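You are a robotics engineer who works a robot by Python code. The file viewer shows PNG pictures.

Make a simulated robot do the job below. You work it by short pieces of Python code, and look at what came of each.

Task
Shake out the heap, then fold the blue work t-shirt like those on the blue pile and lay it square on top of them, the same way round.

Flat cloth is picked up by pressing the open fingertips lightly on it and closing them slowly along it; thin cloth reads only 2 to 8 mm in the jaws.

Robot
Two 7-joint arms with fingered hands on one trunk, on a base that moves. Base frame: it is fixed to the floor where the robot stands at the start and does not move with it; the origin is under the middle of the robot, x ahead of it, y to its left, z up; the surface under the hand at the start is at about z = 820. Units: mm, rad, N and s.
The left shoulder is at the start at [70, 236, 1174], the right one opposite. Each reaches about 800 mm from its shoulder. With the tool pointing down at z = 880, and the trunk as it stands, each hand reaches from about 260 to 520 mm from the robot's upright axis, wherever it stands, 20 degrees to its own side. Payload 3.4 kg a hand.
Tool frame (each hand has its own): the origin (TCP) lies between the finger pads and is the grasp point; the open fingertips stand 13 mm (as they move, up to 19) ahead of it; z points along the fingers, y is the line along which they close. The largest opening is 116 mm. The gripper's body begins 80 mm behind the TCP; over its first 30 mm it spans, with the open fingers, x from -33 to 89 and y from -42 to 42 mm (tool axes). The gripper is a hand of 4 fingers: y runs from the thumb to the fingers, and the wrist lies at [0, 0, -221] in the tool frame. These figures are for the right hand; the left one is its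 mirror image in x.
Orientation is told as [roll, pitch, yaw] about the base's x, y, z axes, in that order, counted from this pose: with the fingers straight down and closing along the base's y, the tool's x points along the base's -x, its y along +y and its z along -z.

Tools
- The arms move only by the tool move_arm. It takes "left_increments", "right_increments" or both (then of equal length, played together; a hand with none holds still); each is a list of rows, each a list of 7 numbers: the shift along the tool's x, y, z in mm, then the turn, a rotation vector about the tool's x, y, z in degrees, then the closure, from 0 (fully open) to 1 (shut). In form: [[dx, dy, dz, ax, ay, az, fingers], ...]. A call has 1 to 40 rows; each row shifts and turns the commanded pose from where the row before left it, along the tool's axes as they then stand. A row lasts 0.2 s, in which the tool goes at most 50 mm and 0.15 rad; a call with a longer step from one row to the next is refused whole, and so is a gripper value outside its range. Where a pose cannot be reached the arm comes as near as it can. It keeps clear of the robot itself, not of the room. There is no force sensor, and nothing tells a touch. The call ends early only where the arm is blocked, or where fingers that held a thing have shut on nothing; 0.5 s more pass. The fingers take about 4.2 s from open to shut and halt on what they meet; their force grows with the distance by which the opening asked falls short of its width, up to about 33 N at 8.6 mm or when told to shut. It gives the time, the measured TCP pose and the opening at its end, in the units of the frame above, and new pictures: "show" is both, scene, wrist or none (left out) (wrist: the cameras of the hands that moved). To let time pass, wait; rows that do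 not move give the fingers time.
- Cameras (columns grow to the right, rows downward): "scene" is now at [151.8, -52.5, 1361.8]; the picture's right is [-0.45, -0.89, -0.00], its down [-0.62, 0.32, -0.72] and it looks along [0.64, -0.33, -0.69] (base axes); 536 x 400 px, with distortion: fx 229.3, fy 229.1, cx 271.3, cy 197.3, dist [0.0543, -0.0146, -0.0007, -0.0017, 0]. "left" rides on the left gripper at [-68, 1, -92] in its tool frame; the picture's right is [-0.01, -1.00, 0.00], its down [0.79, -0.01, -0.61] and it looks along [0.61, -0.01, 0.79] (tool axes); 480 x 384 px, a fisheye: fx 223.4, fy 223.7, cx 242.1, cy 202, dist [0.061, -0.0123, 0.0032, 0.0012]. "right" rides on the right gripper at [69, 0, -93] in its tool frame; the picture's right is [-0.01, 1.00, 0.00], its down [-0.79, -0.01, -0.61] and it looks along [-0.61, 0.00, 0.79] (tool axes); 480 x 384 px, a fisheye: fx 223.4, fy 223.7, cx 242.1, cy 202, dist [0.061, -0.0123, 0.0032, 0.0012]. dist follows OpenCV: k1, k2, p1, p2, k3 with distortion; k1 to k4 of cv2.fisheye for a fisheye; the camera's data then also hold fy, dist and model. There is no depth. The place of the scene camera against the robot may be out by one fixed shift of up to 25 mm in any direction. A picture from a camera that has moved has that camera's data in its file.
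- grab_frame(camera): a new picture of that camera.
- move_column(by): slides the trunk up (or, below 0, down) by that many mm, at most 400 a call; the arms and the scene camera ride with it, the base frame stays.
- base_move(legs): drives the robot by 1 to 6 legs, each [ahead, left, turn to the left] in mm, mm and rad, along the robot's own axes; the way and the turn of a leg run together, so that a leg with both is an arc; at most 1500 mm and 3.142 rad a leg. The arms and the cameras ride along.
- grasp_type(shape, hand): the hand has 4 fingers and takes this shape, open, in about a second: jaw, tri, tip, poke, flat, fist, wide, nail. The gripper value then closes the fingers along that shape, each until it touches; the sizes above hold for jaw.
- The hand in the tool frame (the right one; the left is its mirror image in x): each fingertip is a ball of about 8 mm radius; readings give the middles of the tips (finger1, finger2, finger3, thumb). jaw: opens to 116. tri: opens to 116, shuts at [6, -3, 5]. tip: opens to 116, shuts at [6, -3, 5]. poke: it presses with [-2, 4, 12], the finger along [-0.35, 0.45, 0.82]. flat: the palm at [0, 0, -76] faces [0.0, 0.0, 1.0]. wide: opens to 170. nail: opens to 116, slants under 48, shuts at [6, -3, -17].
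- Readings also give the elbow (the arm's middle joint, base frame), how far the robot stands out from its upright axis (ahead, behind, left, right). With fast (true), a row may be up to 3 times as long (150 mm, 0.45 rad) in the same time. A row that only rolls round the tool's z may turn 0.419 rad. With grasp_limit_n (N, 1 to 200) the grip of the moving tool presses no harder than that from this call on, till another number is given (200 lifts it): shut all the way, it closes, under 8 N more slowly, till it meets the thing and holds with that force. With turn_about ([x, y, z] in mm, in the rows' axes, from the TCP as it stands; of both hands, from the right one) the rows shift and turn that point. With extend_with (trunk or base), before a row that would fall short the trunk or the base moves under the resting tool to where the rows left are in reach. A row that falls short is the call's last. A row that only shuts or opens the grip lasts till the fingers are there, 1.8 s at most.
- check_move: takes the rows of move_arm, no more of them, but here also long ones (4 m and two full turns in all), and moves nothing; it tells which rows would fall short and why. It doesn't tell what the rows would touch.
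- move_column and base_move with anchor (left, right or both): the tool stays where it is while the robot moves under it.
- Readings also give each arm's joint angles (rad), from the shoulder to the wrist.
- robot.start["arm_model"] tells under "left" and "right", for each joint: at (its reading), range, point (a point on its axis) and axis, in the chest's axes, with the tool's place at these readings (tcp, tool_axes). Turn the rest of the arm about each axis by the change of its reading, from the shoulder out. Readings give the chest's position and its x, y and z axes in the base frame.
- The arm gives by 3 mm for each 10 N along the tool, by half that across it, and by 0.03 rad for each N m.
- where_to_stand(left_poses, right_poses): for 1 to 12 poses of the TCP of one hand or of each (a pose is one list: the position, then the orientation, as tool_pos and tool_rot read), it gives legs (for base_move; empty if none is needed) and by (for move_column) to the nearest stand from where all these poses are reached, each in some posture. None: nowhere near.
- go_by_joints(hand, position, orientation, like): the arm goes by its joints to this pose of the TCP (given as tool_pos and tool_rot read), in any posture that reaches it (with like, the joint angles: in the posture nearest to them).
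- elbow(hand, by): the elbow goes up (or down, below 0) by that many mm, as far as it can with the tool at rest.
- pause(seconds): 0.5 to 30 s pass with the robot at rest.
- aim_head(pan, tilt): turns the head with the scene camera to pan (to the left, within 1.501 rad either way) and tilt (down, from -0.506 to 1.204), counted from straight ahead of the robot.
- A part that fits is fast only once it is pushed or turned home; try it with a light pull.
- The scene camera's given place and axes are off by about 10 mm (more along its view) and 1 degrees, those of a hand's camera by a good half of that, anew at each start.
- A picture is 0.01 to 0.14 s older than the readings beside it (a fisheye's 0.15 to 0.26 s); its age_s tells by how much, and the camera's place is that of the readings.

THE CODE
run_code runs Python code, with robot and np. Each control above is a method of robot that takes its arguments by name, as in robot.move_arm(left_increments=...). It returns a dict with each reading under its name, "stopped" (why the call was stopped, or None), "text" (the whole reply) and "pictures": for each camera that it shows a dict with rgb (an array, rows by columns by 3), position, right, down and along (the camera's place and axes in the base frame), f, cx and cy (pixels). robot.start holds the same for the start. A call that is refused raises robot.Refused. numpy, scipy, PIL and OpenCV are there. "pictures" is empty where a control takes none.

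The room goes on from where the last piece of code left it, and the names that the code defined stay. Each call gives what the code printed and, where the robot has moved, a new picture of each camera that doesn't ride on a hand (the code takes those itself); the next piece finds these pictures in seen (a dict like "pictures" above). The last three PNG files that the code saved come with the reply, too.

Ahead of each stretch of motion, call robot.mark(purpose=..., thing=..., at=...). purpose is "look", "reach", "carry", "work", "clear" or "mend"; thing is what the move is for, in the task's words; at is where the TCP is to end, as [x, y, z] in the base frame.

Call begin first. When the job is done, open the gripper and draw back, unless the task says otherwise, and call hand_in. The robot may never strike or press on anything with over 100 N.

Request:
begin()

```text
The code runs in /workdir/runs/start0.
time: 0.0
left_tool_pos: [504.9, -10.0, 1133.5]
left_tool_rot: [0.002, 0.002, 0.0]
left_grip_width: 115.9
left_shape: jaw
left_fingertips: [[-18.2, 65.4, 4.7], [18.6, 65.7, 3.5], [19.0, -65.2, 4.8], [-18.9, -66.3, 5.4]]
left_joint angles: [2.058, 0.063, -1.721, 1.044, -1.093, 1.717, -0.592]
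left_elbow: [315.0, 225.0, 1299.0]
right_tool_pos: [289.4, -376.3, 1076.7]
right_tool_rot: [0.0, 0.002, 0.0]
right_grip_width: 115.9
right_shape: jaw
right_fingertips: [[18.4, 65.9, 4.8], [-19.0, 65.5, 4.7], [-19.2, -65.8, 5.1], [20.0, -66.5, 5.0]]
right_joint angles: [0.763, 2.098, -0.459, 2.311, -1.049, 1.578, 2.002]
right_elbow: [1.0, -479.0, 1283.0]
trunk travel left (down, up): [-680.0, 260.0]
robot x, y, heading: [-0.8, -1.5, -0.0]
stands out: [600.0, 260.0, 290.0, 560.0]
chest position: [2.4, -1.7, 1173.7]
chest axes: [[1.0, 0.0, -0.002], [0.0, 1.0, 0.0015], [0.002, -0.0015, 1.0]]
head pan, tilt: [-0.471, 0.764]
at 0 s; pictures: scene
```

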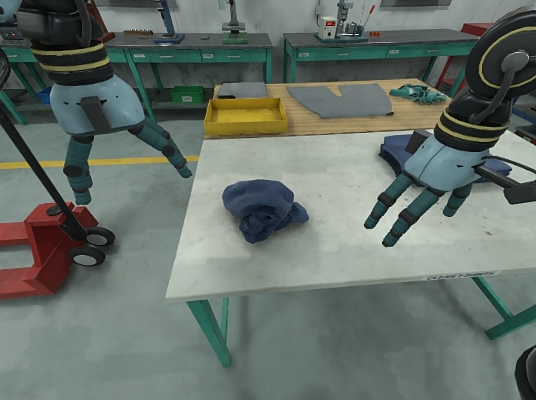

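```python
from PIL import Image
import cv2, pprint
def save(p,name,s=2):
    im=Image.fromarray(p['rgb']); im=im.resize((im.width*s,im.height*s),Image.LANCZOS); im.save(name)
print(robot.start.keys())
pprint.pprint(robot.start['arm_model'])
P={}
for c in ['scene','left','right']:
    r=robot.grab_frame(camera=c)
    print(r.keys())
    p=r['pictures'][c]; P[c]=p
    print({k:v for k,v in p.items() if k!='rgb'})
    save(p,c+'.png',3 if c=='scene' else 2)
```

```text
dict_keys(['stopped', 'text', 'time', 'left_tool_pos', 'left_tool_rot', 'left_grip_width', 'left_shape', 'left_fingertips', 'left_joint angles', 'left_elbow', 'right_tool_pos', 'right_tool_rot', 'right_grip_width', 'right_shape', 'right_fingertips', 'right_joint angles', 'right_elbow', 'trunk travel left (down, up)', 'robot x, y, heading', 'stands out', 'chest position', 'chest axes', 'head pan, tilt', 'pictures', 'arm_model'])
{'left': {'at': [2.05827,
                 0.06318,
                 -1.72159,
                 1.04336,
                 -1.09188,
                 1.71671,
                 -0.59254],
          'axis': [[0.0, -1.0, 0.0015],
                   [-0.4702, 0.0013, 0.8825],
                   [-0.8808, -0.0639, -0.4692],
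                   [0.4565, 0.1487, -0.8772],
                   [-0.5521, 0.8205, -0.1483],
                   [0.8296, 0.5584, 0.001],
                   [-0.0025, 0.0019, 1.0]],
          'point': [[67.6, 170.9, 0.0],
                    [67.6, 237.8, -0.1],
                    [139.9, 243.1, 38.4],
                    [312.1, 227.0, 125.3],
                    [385.7, 163.2, 152.8],
                    [499.6, -6.2, 183.4],
                    [499.8, -6.3, 128.4]],
          'range': [[-1.15192, 2.96706],
                    [-0.40143, 2.56563],
                    [-2.56563, 2.56563],
                    [0.03491, 2.51327],
                    [-2.86234, 2.86234],
                    [-2.00713, 2.00713],
                    [-3.00197, 3.00197]],
          'slides': [False, False, False, False, False, False, False],
          'tcp': [500.2, -6.6, -38.0],
          'tool_axes': [[-1.0, 0.0001, -0.0025],
                        [0.0001, 1.0, -0.0019],
                        [0.0025, -0.0019, -1.0]]},
 'right': {'at': [0.76184,
                  2.09823,
                  -0.45955,
                  2.31151,
                  -1.04929,
                  1.57725,
                  2.00154],
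           'axis': [[0.0, -1.0, 0.0015],
                    [-0.7221, -0.001, -0.6918],
                    [-0.3482, -0.8635, 0.3648],
                    [-0.2154, 0.4525, 0.8654],
                    [0.9083, 0.4183, 0.0074],
                    [-0.4183, 0.9083, -0.0033],
                    [0.0023, -0.0026, -1.0]],
           'point': [[67.6, -167.4, 0.5],
                     [67.6, -234.3, 0.6],
                     [39.0, -305.2, 30.5],
                     [-1.5, -476.9, 110.2],
                     [97.0, -458.9, 125.3],
                     [284.5, -372.5, 126.8],
                     [284.6, -372.7, 71.8]],
           'range': [[-1.15192, 2.96706],
                     [-0.40143, 2.56563],
                     [-2.56563, 2.56563],
                     [0.03491, 2.51327],
                     [-2.86234, 2.86234],
                     [-2.00713, 2.00713],
                     [-3.00197, 3.00197]],
           'slides': [False, False, False, False, False, False, False],
           'tcp': [285.0, -373.1, -94.6],
           'tool_axes': [[-1.0, -0.0008, -0.0023],
                         [-0.0008, 1.0, -0.0026],
                         [0.0023, -0.0026, -1.0]]}}
dict_keys(['stopped', 'text', 'taken', 'pictures'])
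{'position': array([ 151.8,  -52.5, 1361.8]), 'right': array([-4.546e-01, -8.907e-01, -4.000e-04]), 'down': array([-0.6185,  0.316 , -0.7194]), 'along': array([ 0.6409, -0.3268, -0.6946]), 'f': 229.3, 'cx': 271.3, 'cy': 197.3, 'fy': 229.1, 'dist': array([ 0.0543, -0.0146, -0.0007, -0.0017,  0.    ]), 'model': 'radial', 'age_s': 0.041}
dict_keys(['stopped', 'text', 'taken', 'pictures'])
{'position': array([ 573.5,   -9.3, 1224.9]), 'right': array([ 0.0104, -1.    , -0.0018]), 'down': array([-0.7941, -0.0093,  0.6079]), 'along': array([-0.6078, -0.0049, -0.7941]), 'f': 223.4, 'cx': 242.1, 'cy': 202.0, 'fy': 223.7, 'dist': array([ 0.061 , -0.0123,  0.0032,  0.0012]), 'model': 'fisheye', 'age_s': 0.19}
dict_keys(['stopped', 'text', 'taken', 'pictures'])
{'position': array([ 220.7, -375.3, 1169.7]), 'right': array([0.007 , 1.    , 0.0012]), 'down': array([ 0.7958, -0.0062,  0.6054]), 'along': array([ 0.6054, -0.0032, -0.7959]), 'f': 223.4, 'cx': 242.1, 'cy': 202.0, 'fy': 223.7, 'dist': array([ 0.061 , -0.0123,  0.0032,  0.0012]), 'model': 'fisheye', 'age_s': 0.214}
at 0 s; pictures: scene.png, left.png, right.png
```

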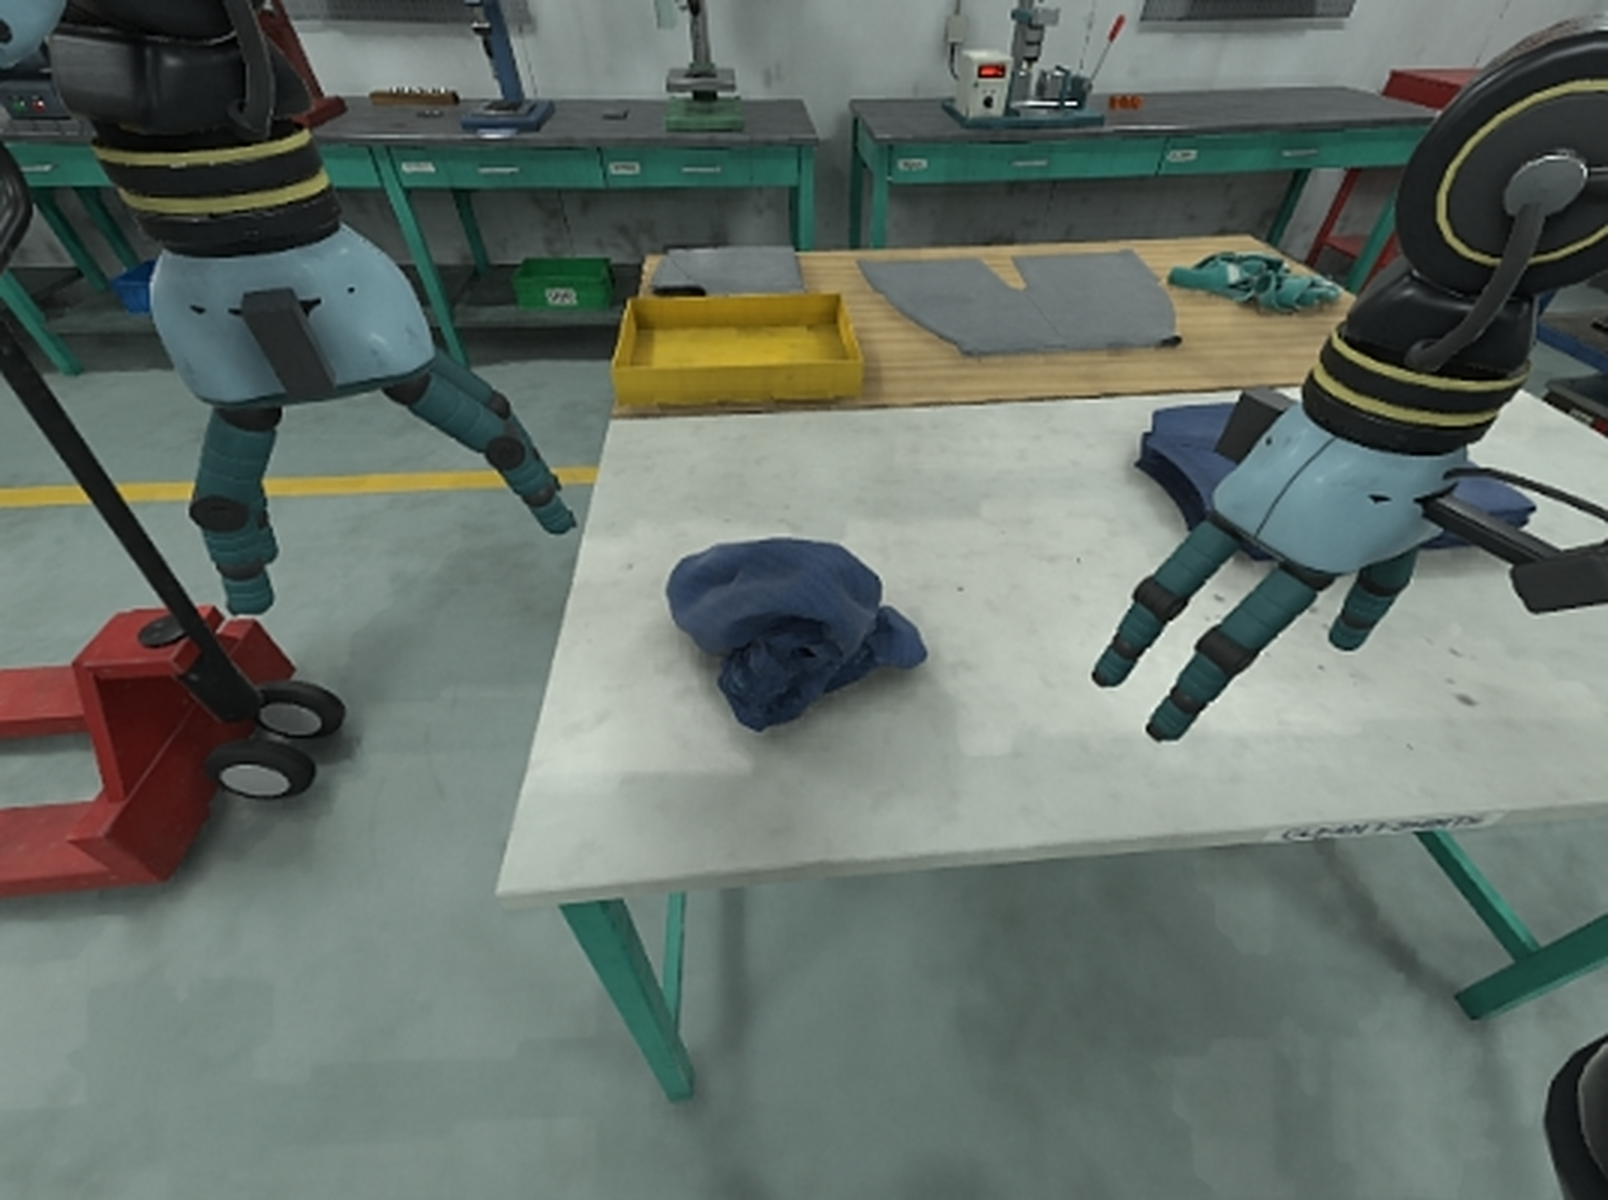

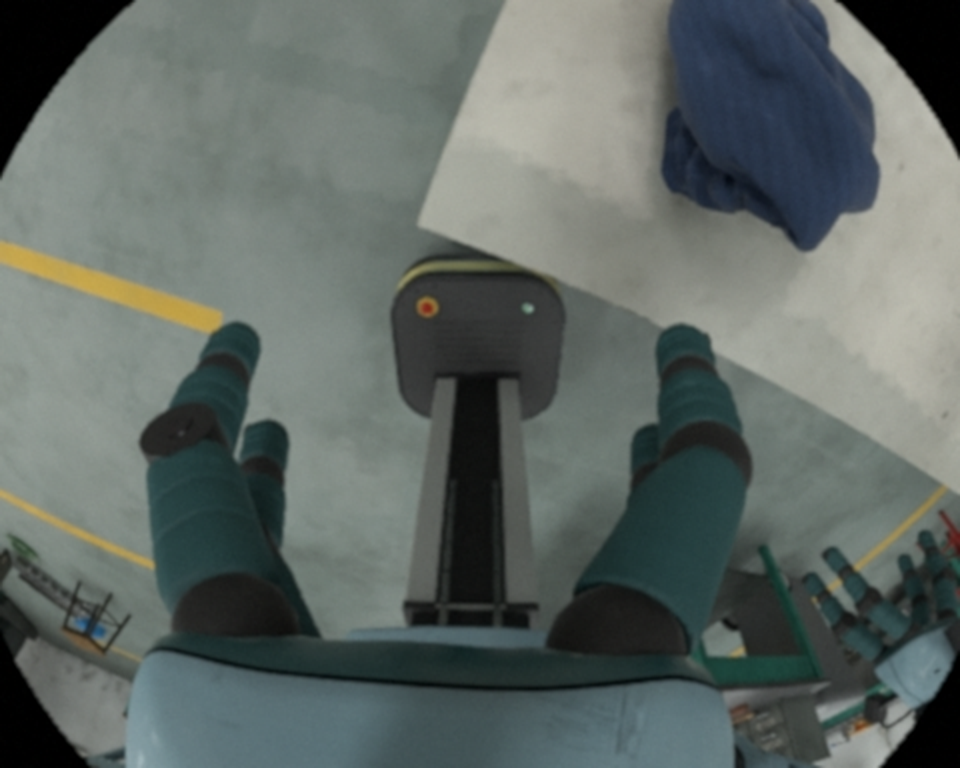

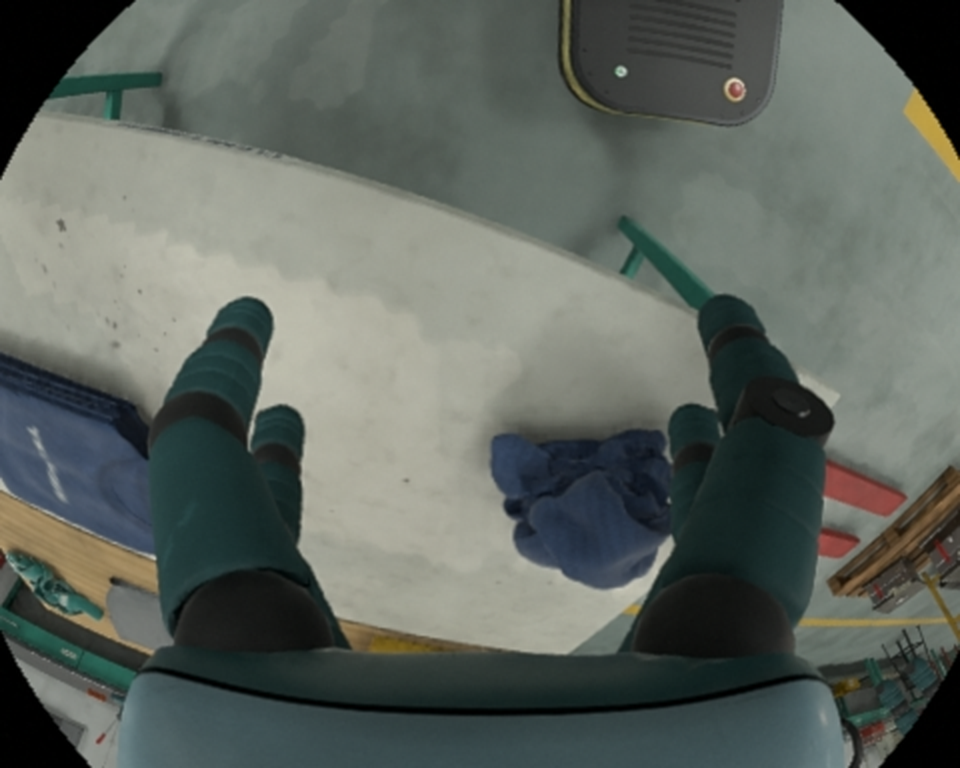

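```python
from scipy.spatial.transform import Rotation as Rot
from PIL import ImageDraw
def proj(p,X):
    X=np.asarray(X,float); d=X-p['position']
    x=d@p['right']; y=d@p['down']; z=d@p['along']
    k=p['dist']
    if p['model']=='fisheye':
        r=np.hypot(x,y); th=np.arctan2(r,z); t2=th*th
        thd=th*(1+k[0]*t2+k[1]*t2**2+k[2]*t2**3+k[3]*t2**4)
        s=thd/np.maximum(r,1e-9)
        u=p['f']*x*s+p['cx']; v=p['fy']*y*s+p['cy']
        bad=th>1.45
    else:
        a=x/np.maximum(z,1e-6); b=y/np.maximum(z,1e-6); r2=a*a+b*b
        rad=1+k[0]*r2+k[1]*r2*r2+k[4]*r2**3
        u=p['f']*(a*rad+2*k[2]*a*b+k[3]*(r2+2*a*a))+p['cx']
        v=p['fy']*(b*rad+k[2]*(r2+2*b*b)+2*k[3]*a*b)+p['cy']
        bad=(z<=0)|(r2>3.2)
    u=np.where(bad,-1e4,u); v=np.where(bad,-1e4,v)
    return np.stack([u,v],-1)
def ray(p,u,v):
    K=np.array([[p['f'],0,p['cx']],[0,p['fy'],p['cy']],[0,0,1.]])
    pt=np.array([[[u,v]]],float)
    if p['model']=='fisheye':
        a,b=(u-p['cx'])/p['f'],(v-p['cy'])/p['fy']; rd=np.hypot(a,b); k=p['dist']; th=rd
        for _ in range(30):
            t2=th*th; th=rd/(1+k[0]*t2+k[1]*t2**2+k[2]*t2**3+k[3]*t2**4)
        c=np.array([a/max(rd,1e-9)*np.sin(th),b/max(rd,1e-9)*np.sin(th),np.cos(th)])
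    else:
        a,b=cv2.undistortPoints(pt,K,np.array(p['dist']))[0,0]; c=np.array([a,b,1.])
    d=c[0]*p['right']+c[1]*p['down']+c[2]*p['along']
    return d/np.linalg.norm(d)
def hit(p,u,v,z=820):
    d=ray(p,u,v); return p['position']+d*(z-p['position'][2])/d[2]
def tri(*obs):
    A=np.zeros((3,3));b=np.zeros(3)
    for p,u,v in obs:
        d=ray(p,u,v);M=np.eye(3)-np.outer(d,d);A+=M;b+=M@p['position']
    X=np.linalg.solve(A,b)
    return X,[round(float(np.linalg.norm(np.cross(X-p['position'],ray(p,u,v)))),1) for p,u,v in obs]
sc=P['scene']
for n,(u,v) in dict(FL=(497,893),BL=(610,420),Fr=(1600,800),Fm=(1100,843),Bm=(1300,388),BR=(1525,392),heap=(790,660),pile1=(1135,465),pile2=(1535,510)).items():
    print(n,hit(sc,u/3,v/3).round())
print(tri((sc,497/3,893/3),(P['left'],418/2,226/2),(P['right'],839/2,397/2)))
print(hit(P['left'],418/2,226/2),hit(P['right'],839/2,397/2))
```

```text
FL [465.  61. 820.]
BL [1125. -203.  820.]
Fr [ 128. -779.  820.]
Fm [ 283. -381.  820.]
Bm [  715. -1203.   820.]
BR [  547. -1482.   820.]
heap [ 573. -240.  820.]
pile1 [ 675. -818.  820.]
pile2 [  374. -1170.   820.]
(array([471.62420654,  53.13965886, 817.36339313]), [10.1, 6.1, 12.1])
[466.5384335   50.53408171 820.        ] [479.62949552  43.15122886 820.        ]
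at 0 s; pictures: none, as the robot has not moved
```

```python
TH=-0.381; O=np.array([468.,55.,0])
U=np.array([np.cos(TH),np.sin(TH),0]); V=np.array([-np.sin(TH),np.cos(TH),0]); Z=np.array([0,0,1.])
# table frame: a = into the table from the front edge, b = to the LEFT from the left edge (negative on the table)
def T(a,b,z): return O+a*U+b*V+z*Z
def iT(X):
    d=np.asarray(X,float)-O; return np.array([d@U,d@V,d[2]])
def ortho(p,name,z=820,ar=(-100,800),br=(-1500,100),s=1.0,grid=100,gain=1.0):
    aa=np.arange(ar[1],ar[0],-1/s); bb=np.arange(br[1],br[0],-1/s)
    A,B=np.meshgrid(aa,bb,indexing='ij')
    X=O+A[...,None]*U+B[...,None]*V+z*Z
    uv=proj(p,X).astype(np.float32)
    im=cv2.remap(p['rgb'],uv[...,0],uv[...,1],cv2.INTER_CUBIC)
    if gain!=1: im=(255*(im/255.)**(1/gain)).astype(np.uint8)
    raw=im.copy()
    I=Image.fromarray(im); d=ImageDraw.Draw(I,'RGBA')
    if grid:
        for a in range(int(np.ceil(ar[0]/grid))*grid,ar[1]+1,grid):
            y=(ar[1]-a)*s; d.line([(0,y),(I.width,y)],fill=(255,0,0,60)); d.text((2,y+1),str(a),fill=(255,0,0,255))
        for b in range(int(np.ceil(br[0]/grid))*grid,br[1]+1,grid):
            x=(br[1]-b)*s; d.line([(x,0),(x,I.height)],fill=(255,0,0,60)); d.text((x+2,2),str(b),fill=(255,0,0,255))
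    if name: I.save(name)
    return raw
ortho(sc,'o1.png');ortho(P['right'],'o2.png',z=850)
im=Image.fromarray(P['right']['rgb']).crop((0,150,110,300)).resize((880,1200),Image.BICUBIC); im.save('c.png')
```

```text
at 0 s; pictures: o1.png, o2.png, c.png
```

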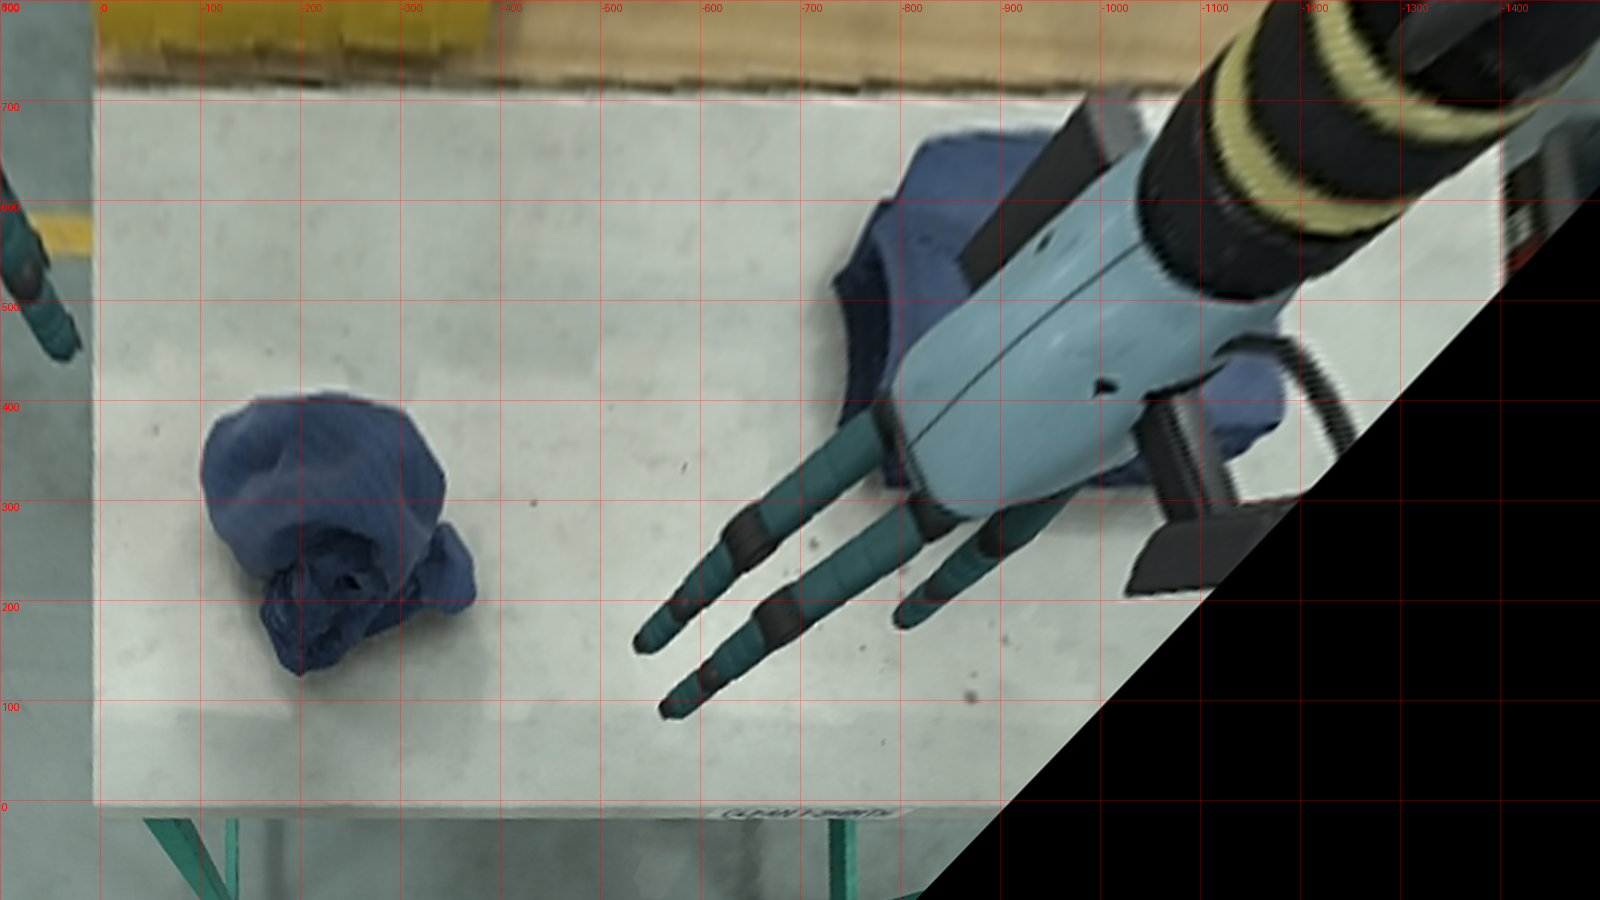

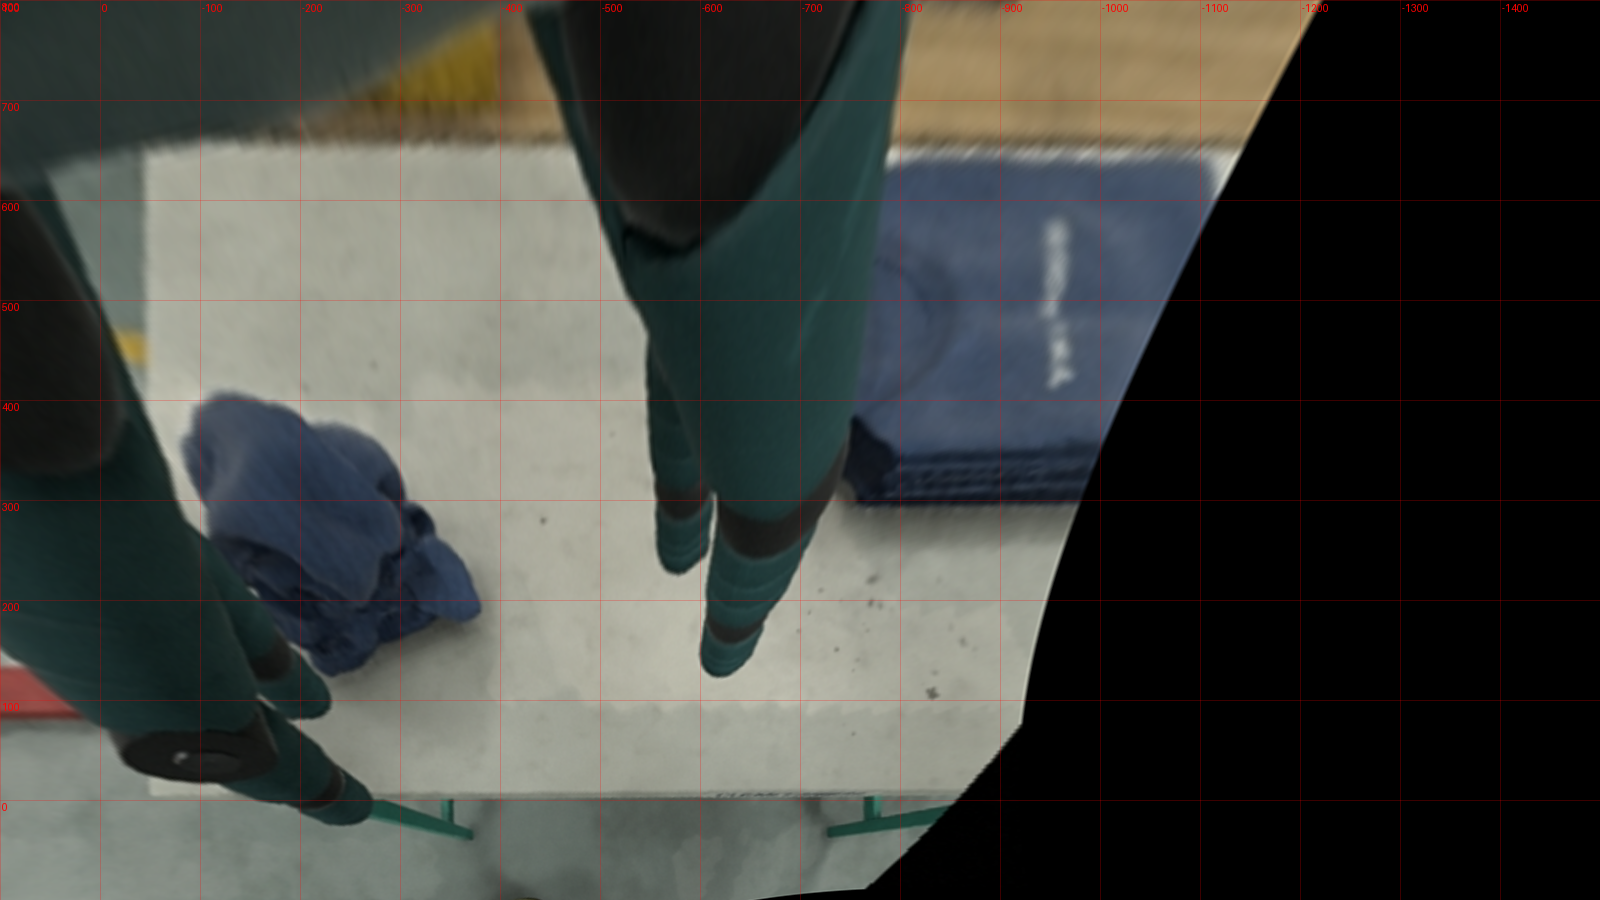

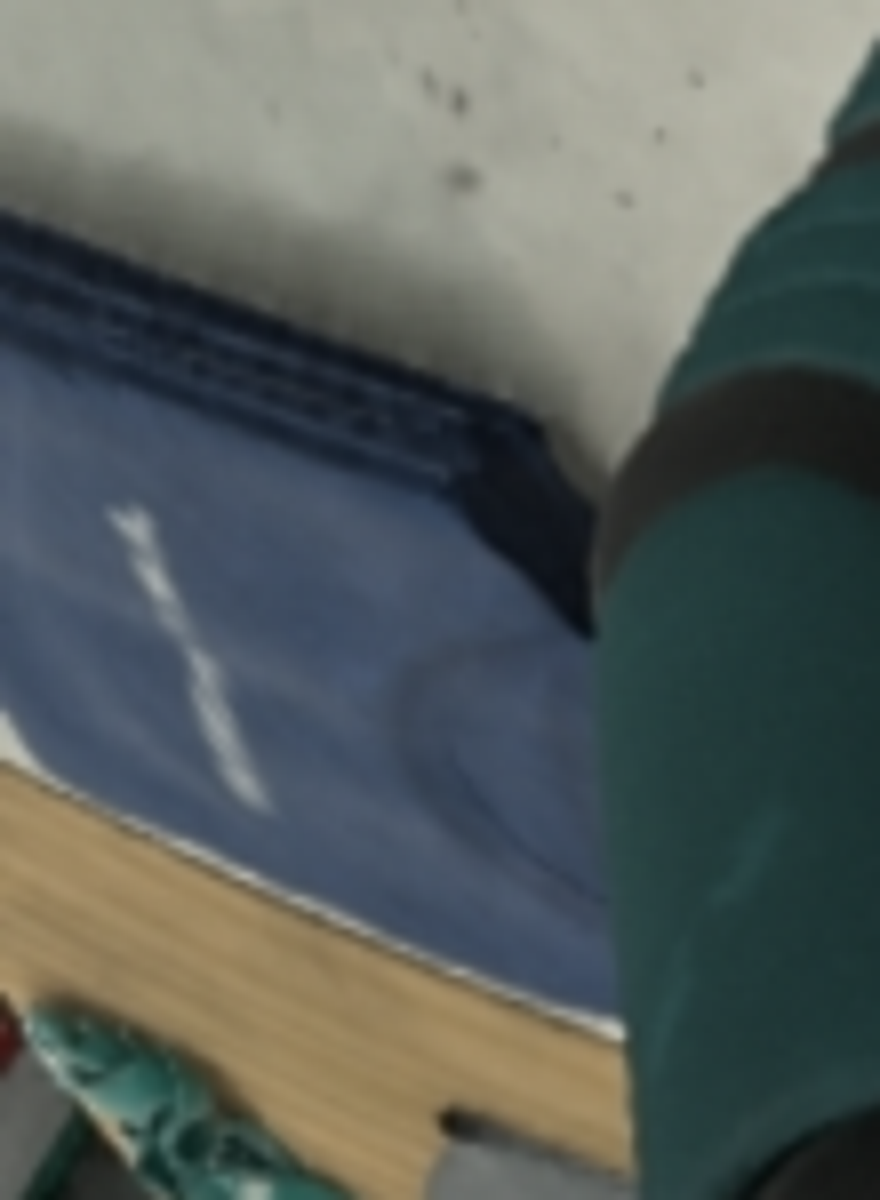

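```python
for n,(u,v) in dict(Lfoot=(682,1098),Lfoot2=(672,1030),Rfoot=(1465,1012),Rfoot2=(1600,935),wheel1=(260,797),wheel2=(300,738),fork=(160,882),fork0=(0,895)).items():
    print(n,iT(hit(sc,u/3,v/3,0)).round())
rp=P['right']
for n,(u,v) in dict(Lfoot=(624,218),Lfoot2=(705,300),Rfoot=(160,78),Rfoot2=(52,88)).items():
    print(n,iT(hit(rp,u/2,v/2,0)).round())
print('robot',iT([0,0,0]))
print('base btn',tri((P['left'],427/2,307/2),(rp,735/2,90/2)),tri((P['left'],528/2,308/2),(rp,621/2,71/2)))
zb=tri((P['left'],427/2,307/2),(rp,735/2,90/2))[0][2]
for uv in [(392,320),(565,320),(478,255),(478,378),(440,378),(517,378),(430,418)]:
    print(uv,hit(P['left'],uv[0]/2,uv[1]/2,zb).round())
AM=robot.start['arm_model']
def fk(h,q):
    m=AM[h]; R=np.eye(3); t=np.zeros(3); pts=[]; axs=[]
    for i in range(7):
        ax=np.array(m['axis'][i]); ax=ax/np.linalg.norm(ax); p=np.array(m['point'][i])
        pts.append(R@p+t); axs.append(R@ax)
        Ri=Rot.from_rotvec(ax*(q[i]-m['at'][i])).as_matrix()
        t=R@(p-Ri@p)+t; R=R@Ri
    return R@np.array(m['tcp'])+t, R@np.array(m['tool_axes']).T, np.array(pts), np.array(axs)
print(fk('left',np.zeros(7))[0:3])
print(fk('right',np.zeros(7))[0:3])
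print(robot.start['text'])
print([m for m in dir(robot) if not m.startswith('_')])
```

```text
Lfoot [ 12. -31.   0.]
Lfoot2 [107.  -9.   0.]
Rfoot [   22. -1357.    -0.]
Rfoot2 [  120. -1694.     0.]
wheel1 [632. 882.   0.]
wheel2 [778. 866.   0.]
fork [463. 981.   0.]
fork0 [ 467. 1259.    0.]
Lfoot [ 47. -46.   0.]
Lfoot2 [150. 310.   0.]
Rfoot [   66. -1355.     0.]
Rfoot2 [  134. -1781.     0.]
robot [-413.98954923 -225.08143666    0.        ]
base btn (array([138.12829069, 115.26089181, 279.86226484]), [7.7, 7.7]) (array([ 136.63044508, -119.19595009,  277.55913586]), [8.0, 8.0])
(392, 320) [ 98. 206. 280.]
(565, 320) [ 102. -204.  280.]
(478, 255) [258.   3. 280.]
(478, 378) [-67.   2. 280.]
(440, 378) [-67.  99. 280.]
(517, 378) [-65. -98. 280.]
(430, 418) [-200.  133.  280.]
(array([  69.18197578,  236.78991086, -798.46501077]), array([[ 4.60232601e-05,  9.99999984e-01,  1.91076364e-03],
       [ 1.00000217e+00, -3.86286626e-05, -1.38443164e-03],
       [-1.38415373e-03,  1.91056299e-03, -1.00000215e+00]]), array([[ 6.76000000e+01,  1.70900000e+02,  0.00000000e+00],
       [ 6.76003092e+01,  2.37799999e+02, -1.00513937e-01],
       [ 6.77580181e+01,  2.37736681e+02, -8.21834057e+01],
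       [ 9.68619358e+01,  2.37472211e+02, -2.73537925e+02],
       [ 6.83610033e+01,  2.37346936e+02, -3.70652966e+02],
       [ 6.87739417e+01,  2.37134783e+02, -5.77064483e+02],
       [ 6.88478658e+01,  2.37004279e+02, -6.32064733e+02]]))
(array([  69.34518621, -235.58751784, -797.89211992]), array([[ 9.64139275e-05,  1.00000150e+00,  2.09252659e-03],
       [ 1.00000161e+00, -8.69904984e-05, -1.64215371e-03],
       [-1.64403052e-03,  2.09450738e-03, -1.00000249e+00]]), array([[ 6.76000000e+01, -1.67400000e+02,  5.00000000e-01],
       [ 6.75997584e+01, -2.34300000e+02,  6.00096751e-01],
       [ 6.77366254e+01, -2.34402034e+02, -8.14897982e+01],
       [ 9.68362758e+01, -2.34711010e+02, -2.72869904e+02],
       [ 6.83303542e+01, -2.34862484e+02, -3.70038055e+02],
       [ 6.88013605e+01, -2.35247321e+02, -5.76491657e+02],
       [ 6.89643655e+01, -2.35296954e+02, -6.31491848e+02]]))
time: 0.0
left_tool_pos: [504.9, -10.0, 1133.5]
left_tool_rot: [0.002, 0.002, 0.0]
left_grip_width: 115.9
left_shape: jaw
left_fingertips: [[-18.2, 65.4, 4.7], [18.6, 65.7, 3.5], [19.0, -65.2, 4.8], [-18.9, -66.3, 5.4]]
left_joint angles: [2.058, 0.063, -1.721, 1.044, -1.093, 1.717, -0.592]
left_elbow: [315.0, 225.0, 1299.0]
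right_tool_pos: [289.4, -376.3, 1076.7]
right_tool_rot: [0.0, 0.002, 0.0]
right_grip_width: 115.9
right_shape: jaw
right_fingertips: [[18.4, 65.9, 4.8], [-19.0, 65.5, 4.7], [-19.2, -65.8, 5.1], [20.0, -66.5, 5.0]]
right_joint angles: [0.763, 2.098, -0.459, 2.311, -1.049, 1.578, 2.002]
right_elbow: [1.0, -479.0, 1283.0]
trunk travel left (down, up): [-680.0, 260.0]
robot x, y, heading: [-0.8, -1.5, -0.0]
stands out: [600.0, 260.0, 290.0, 560.0]
chest position: [2.4, -1.7, 1173.7]
chest axes: [[1.0, 0.0, -0.002], [0.0, 1.0, 0.0015], [0.002, -0.0015, 1.0]]
head pan, tilt: [-0.471, 0.764]
['Refused', 'start']
at 0 s; pictures: none, as the robot has not moved
```

```python
R0=np.diag([-1.,1,-1])
S=dict(robot.start)
def upd(r):
    for k,v in r.items():
        if k not in('pictures','text'): S[k]=v
    return r
def pose(h):
    return np.array(S[h+'_tool_pos'],float), Rot.from_euler('xyz',S[h+'_tool_rot']).as_matrix()@R0
def status():
    x,y,th=S['robot x, y, heading']
    print('t',S['time'],'base',iT([x,y,0])[:2].round(),'head',round(th-TH,3),'chest z',S['chest position'][2],'stopped',S.get('stopped'))
    for h in('left','right'):
        p,R=pose(h); M=np.array([U,V,Z])
        print(h,iT(p).round(1),'z',(M@R[:,2]).round(2),'y',(M@R[:,1]).round(2),'w',S[h+'_grip_width'],'q',np.round(S[h+'_joint angles'],2),'el',iT(S[h+'_elbow']).round())
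def leg_to(a,b,hd=0):
    x,y,th=S['robot x, y, heading']; t=T(a,b,0); d=t[:2]-[x,y]
    c,s=np.cos(th),np.sin(th); d=np.array([c*d[0]+s*d[1],-s*d[0]+c*d[1]]); w=TH+hd-th
    if abs(w)>1e-4:
        Vm=np.array([[np.sin(w),-(1-np.cos(w))],[1-np.cos(w),np.sin(w)]])/w; d=np.linalg.solve(Vm,d)
    return [float(d[0]),float(d[1]),float(w)]
robot.mark(purpose='reach',thing='the heap',at=T(230,-220,950).tolist())
l=leg_to(-250,-350); print(l)
r=upd(robot.base_move(legs=[l])); status()
def shots(cs=('scene','left','right'),sv=True):
    for c in cs:
        P[c]=robot.grab_frame(camera=c)['pictures'][c]
        if sv: save(P[c],c+'.png',3 if c=='scene' else 2)
shots()
```

```text
[138.70855542731852, -153.00958442832723, -0.381]
t 2.1 base [-255. -353.] head 0.002 chest z 1173.6 stopped None
left [ 254.3 -365.2 1132.8] z [-0.  0. -1.] y [-0.  1.  0.] w 115.9 q [ 2.06  0.06 -1.72  1.03 -1.09  1.72 -0.6 ] el [  64. -130. 1298.]
right [  38.9 -730.8 1075.5] z [-0.01  0.   -1.  ] y [-0.  1.  0.] w 115.9 q [ 0.76  2.1  -0.46  2.31 -1.05  1.58  2.  ] el [-250. -831. 1283.]
at 2 s; pictures: scene, scene.png, left.png, right.png
```

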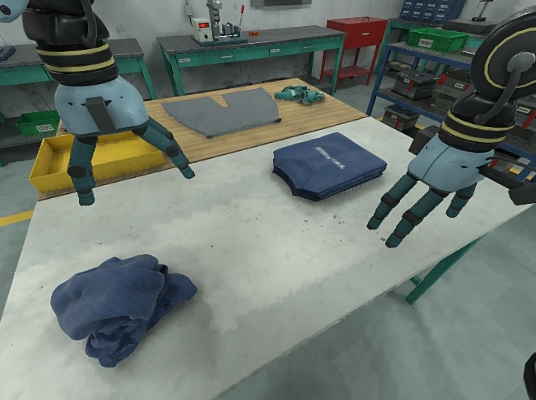

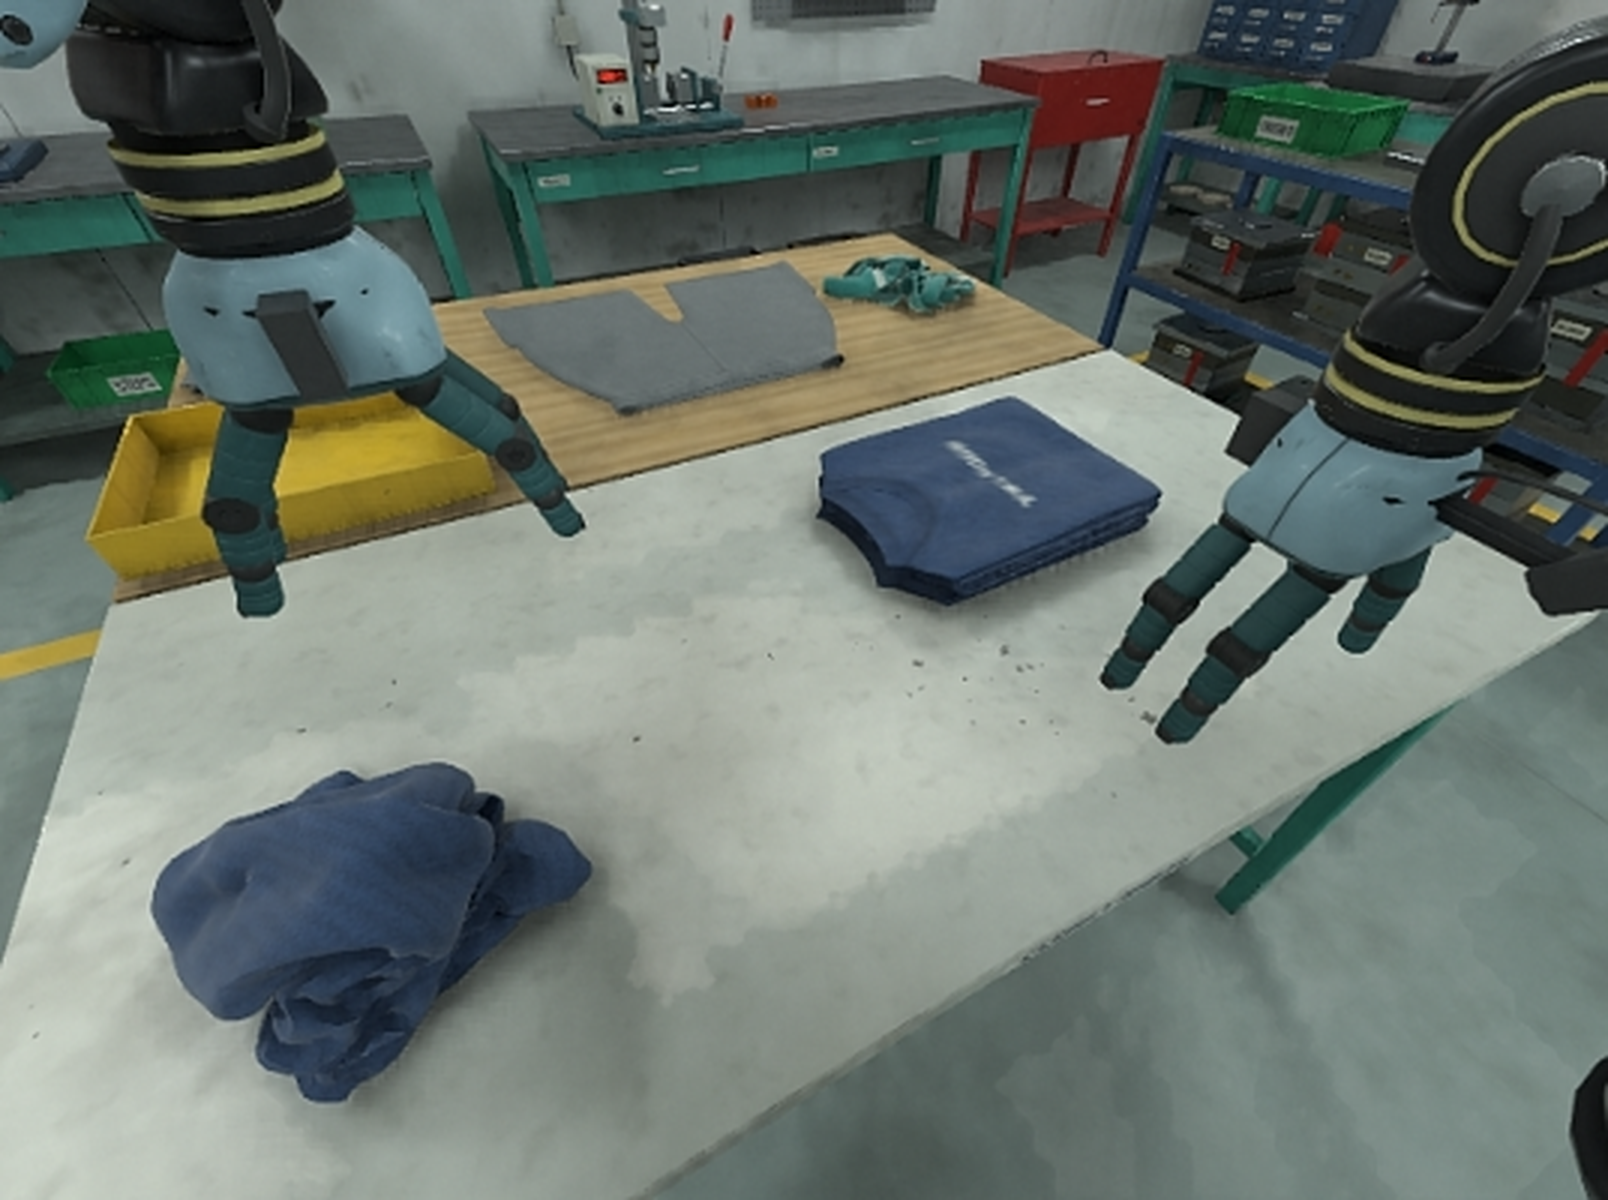

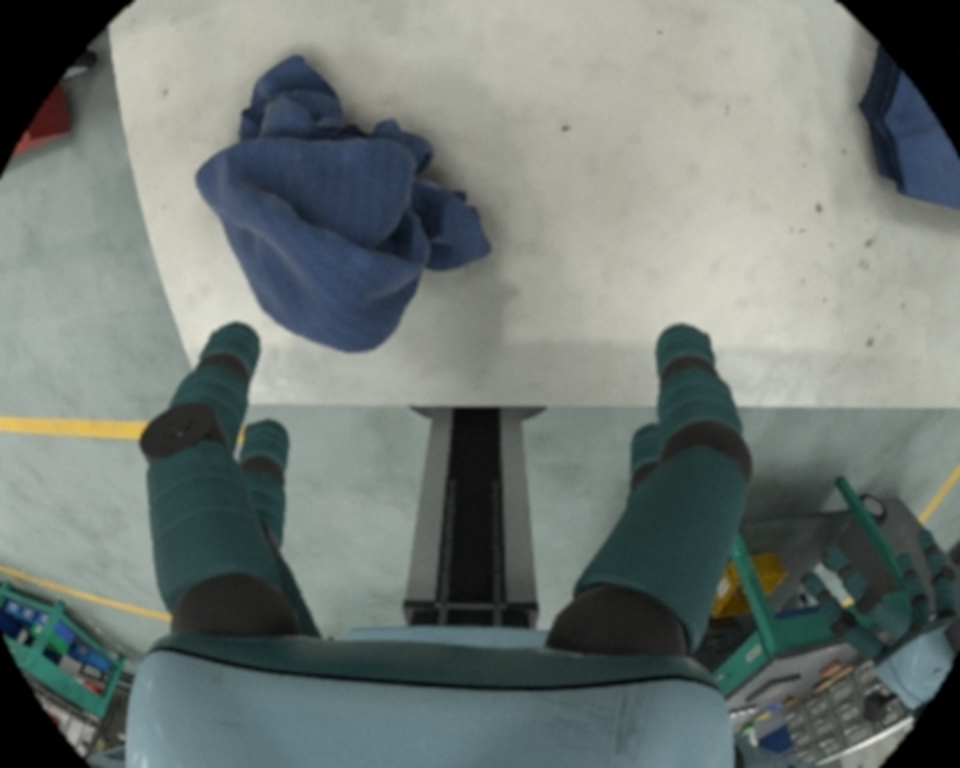

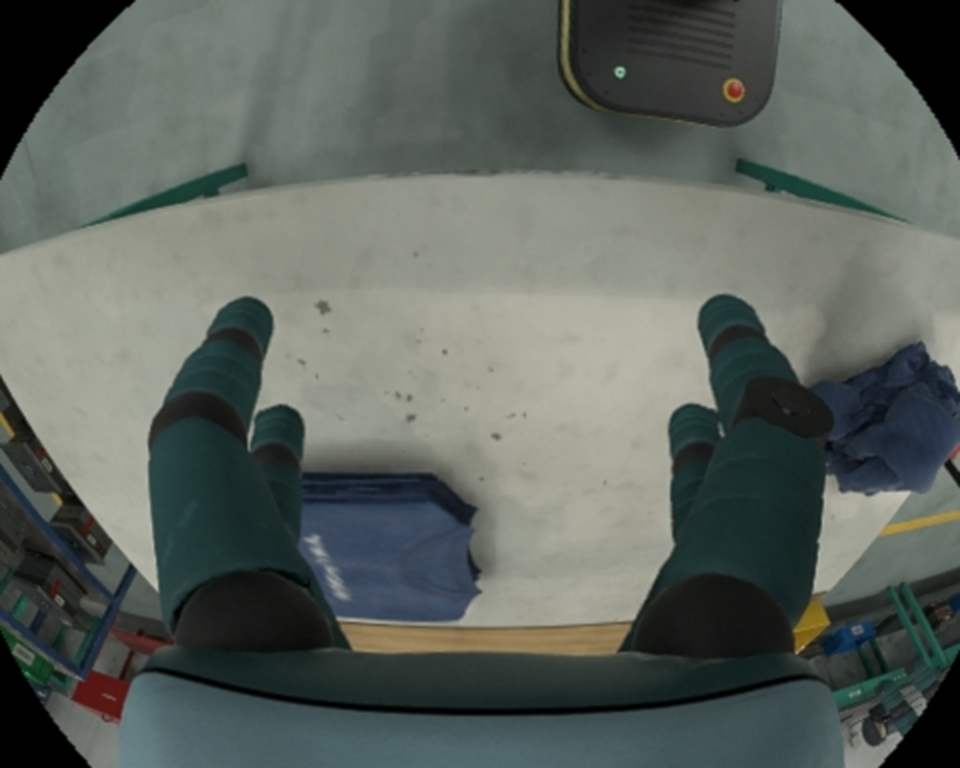

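```python
P0=dict(scene=sc,right=rp); P1=dict(P)
def crop(p,box,name,s=6,gain=1.0):
    a=p['rgb']
    if gain!=1: a=(255*(a/255.)**(1/gain)).astype(np.uint8)
    im=Image.fromarray(a).crop(box); im=im.resize((im.width*s,im.height*s),Image.BICUBIC)
    d=ImageDraw.Draw(im)
    for u in range((box[0]//20+1)*20,box[2],20): d.line([((u-box[0]+.5)*s,0),((u-box[0]+.5)*s,8)],fill='red'); d.text(((u-box[0])*s,10),str(u),fill='red')
    for v in range((box[1]//20+1)*20,box[3],20): d.line([(0,(v-box[1]+.5)*s),(8,(v-box[1]+.5)*s)],fill='red'); d.text((10,(v-box[1])*s),str(v),fill='red')
    im.save(name)
crop(P['scene'],(260,120,400,215),'a.png',10,1.4)
crop(P['scene'],(40,240,210,380),'b.png',8,1.5)
print(tri((P['scene'],636/3,739/3),(P['left'],565/2,128/2),(P['right'],605/2,483/2),(sc,961/3,589/3),(rp,406/2,481/2)))
print(tri((P['scene'],1148/3,716/3),(P['right'],322/2,307/2),(sc,1463/3,700/3),(rp,62/2,225/2),(P['left'],870/2,342/2)))
for n,a,b in [('collar near top',(884,567),(477,512)),('shoulder near top',(955,580),(437,490)),('collar far top',(822,476),(481,572))]:
    X,e=tri((P['scene'],a[0]/3,a[1]/3),(P['right'],b[0]/2,b[1]/2)); print(n,iT(X).round(),e)
ortho(P['scene'],'o1.png',z=865,ar=(200,750),br=(-650,-1250)[::-1],s=2,grid=50,gain=1.3);
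```

```text
(array([ 614.27373641, -505.08741104,  778.88809596]), [39.1, 49.4, 119.3, 13.1, 35.1])
(array([ 252.2540194 , -796.48095104,  814.62164558]), [8.1, 11.3, 11.8, 10.7, 4.1])
collar near top [ 381. -740.  838.] [2.2, 2.2]
shoulder near top [ 304. -778.  869.] [0.3, 0.3]
collar far top [ 536. -742.  844.] [19.9, 19.9]
at 2 s; pictures: a.png, b.png, o1.png
```

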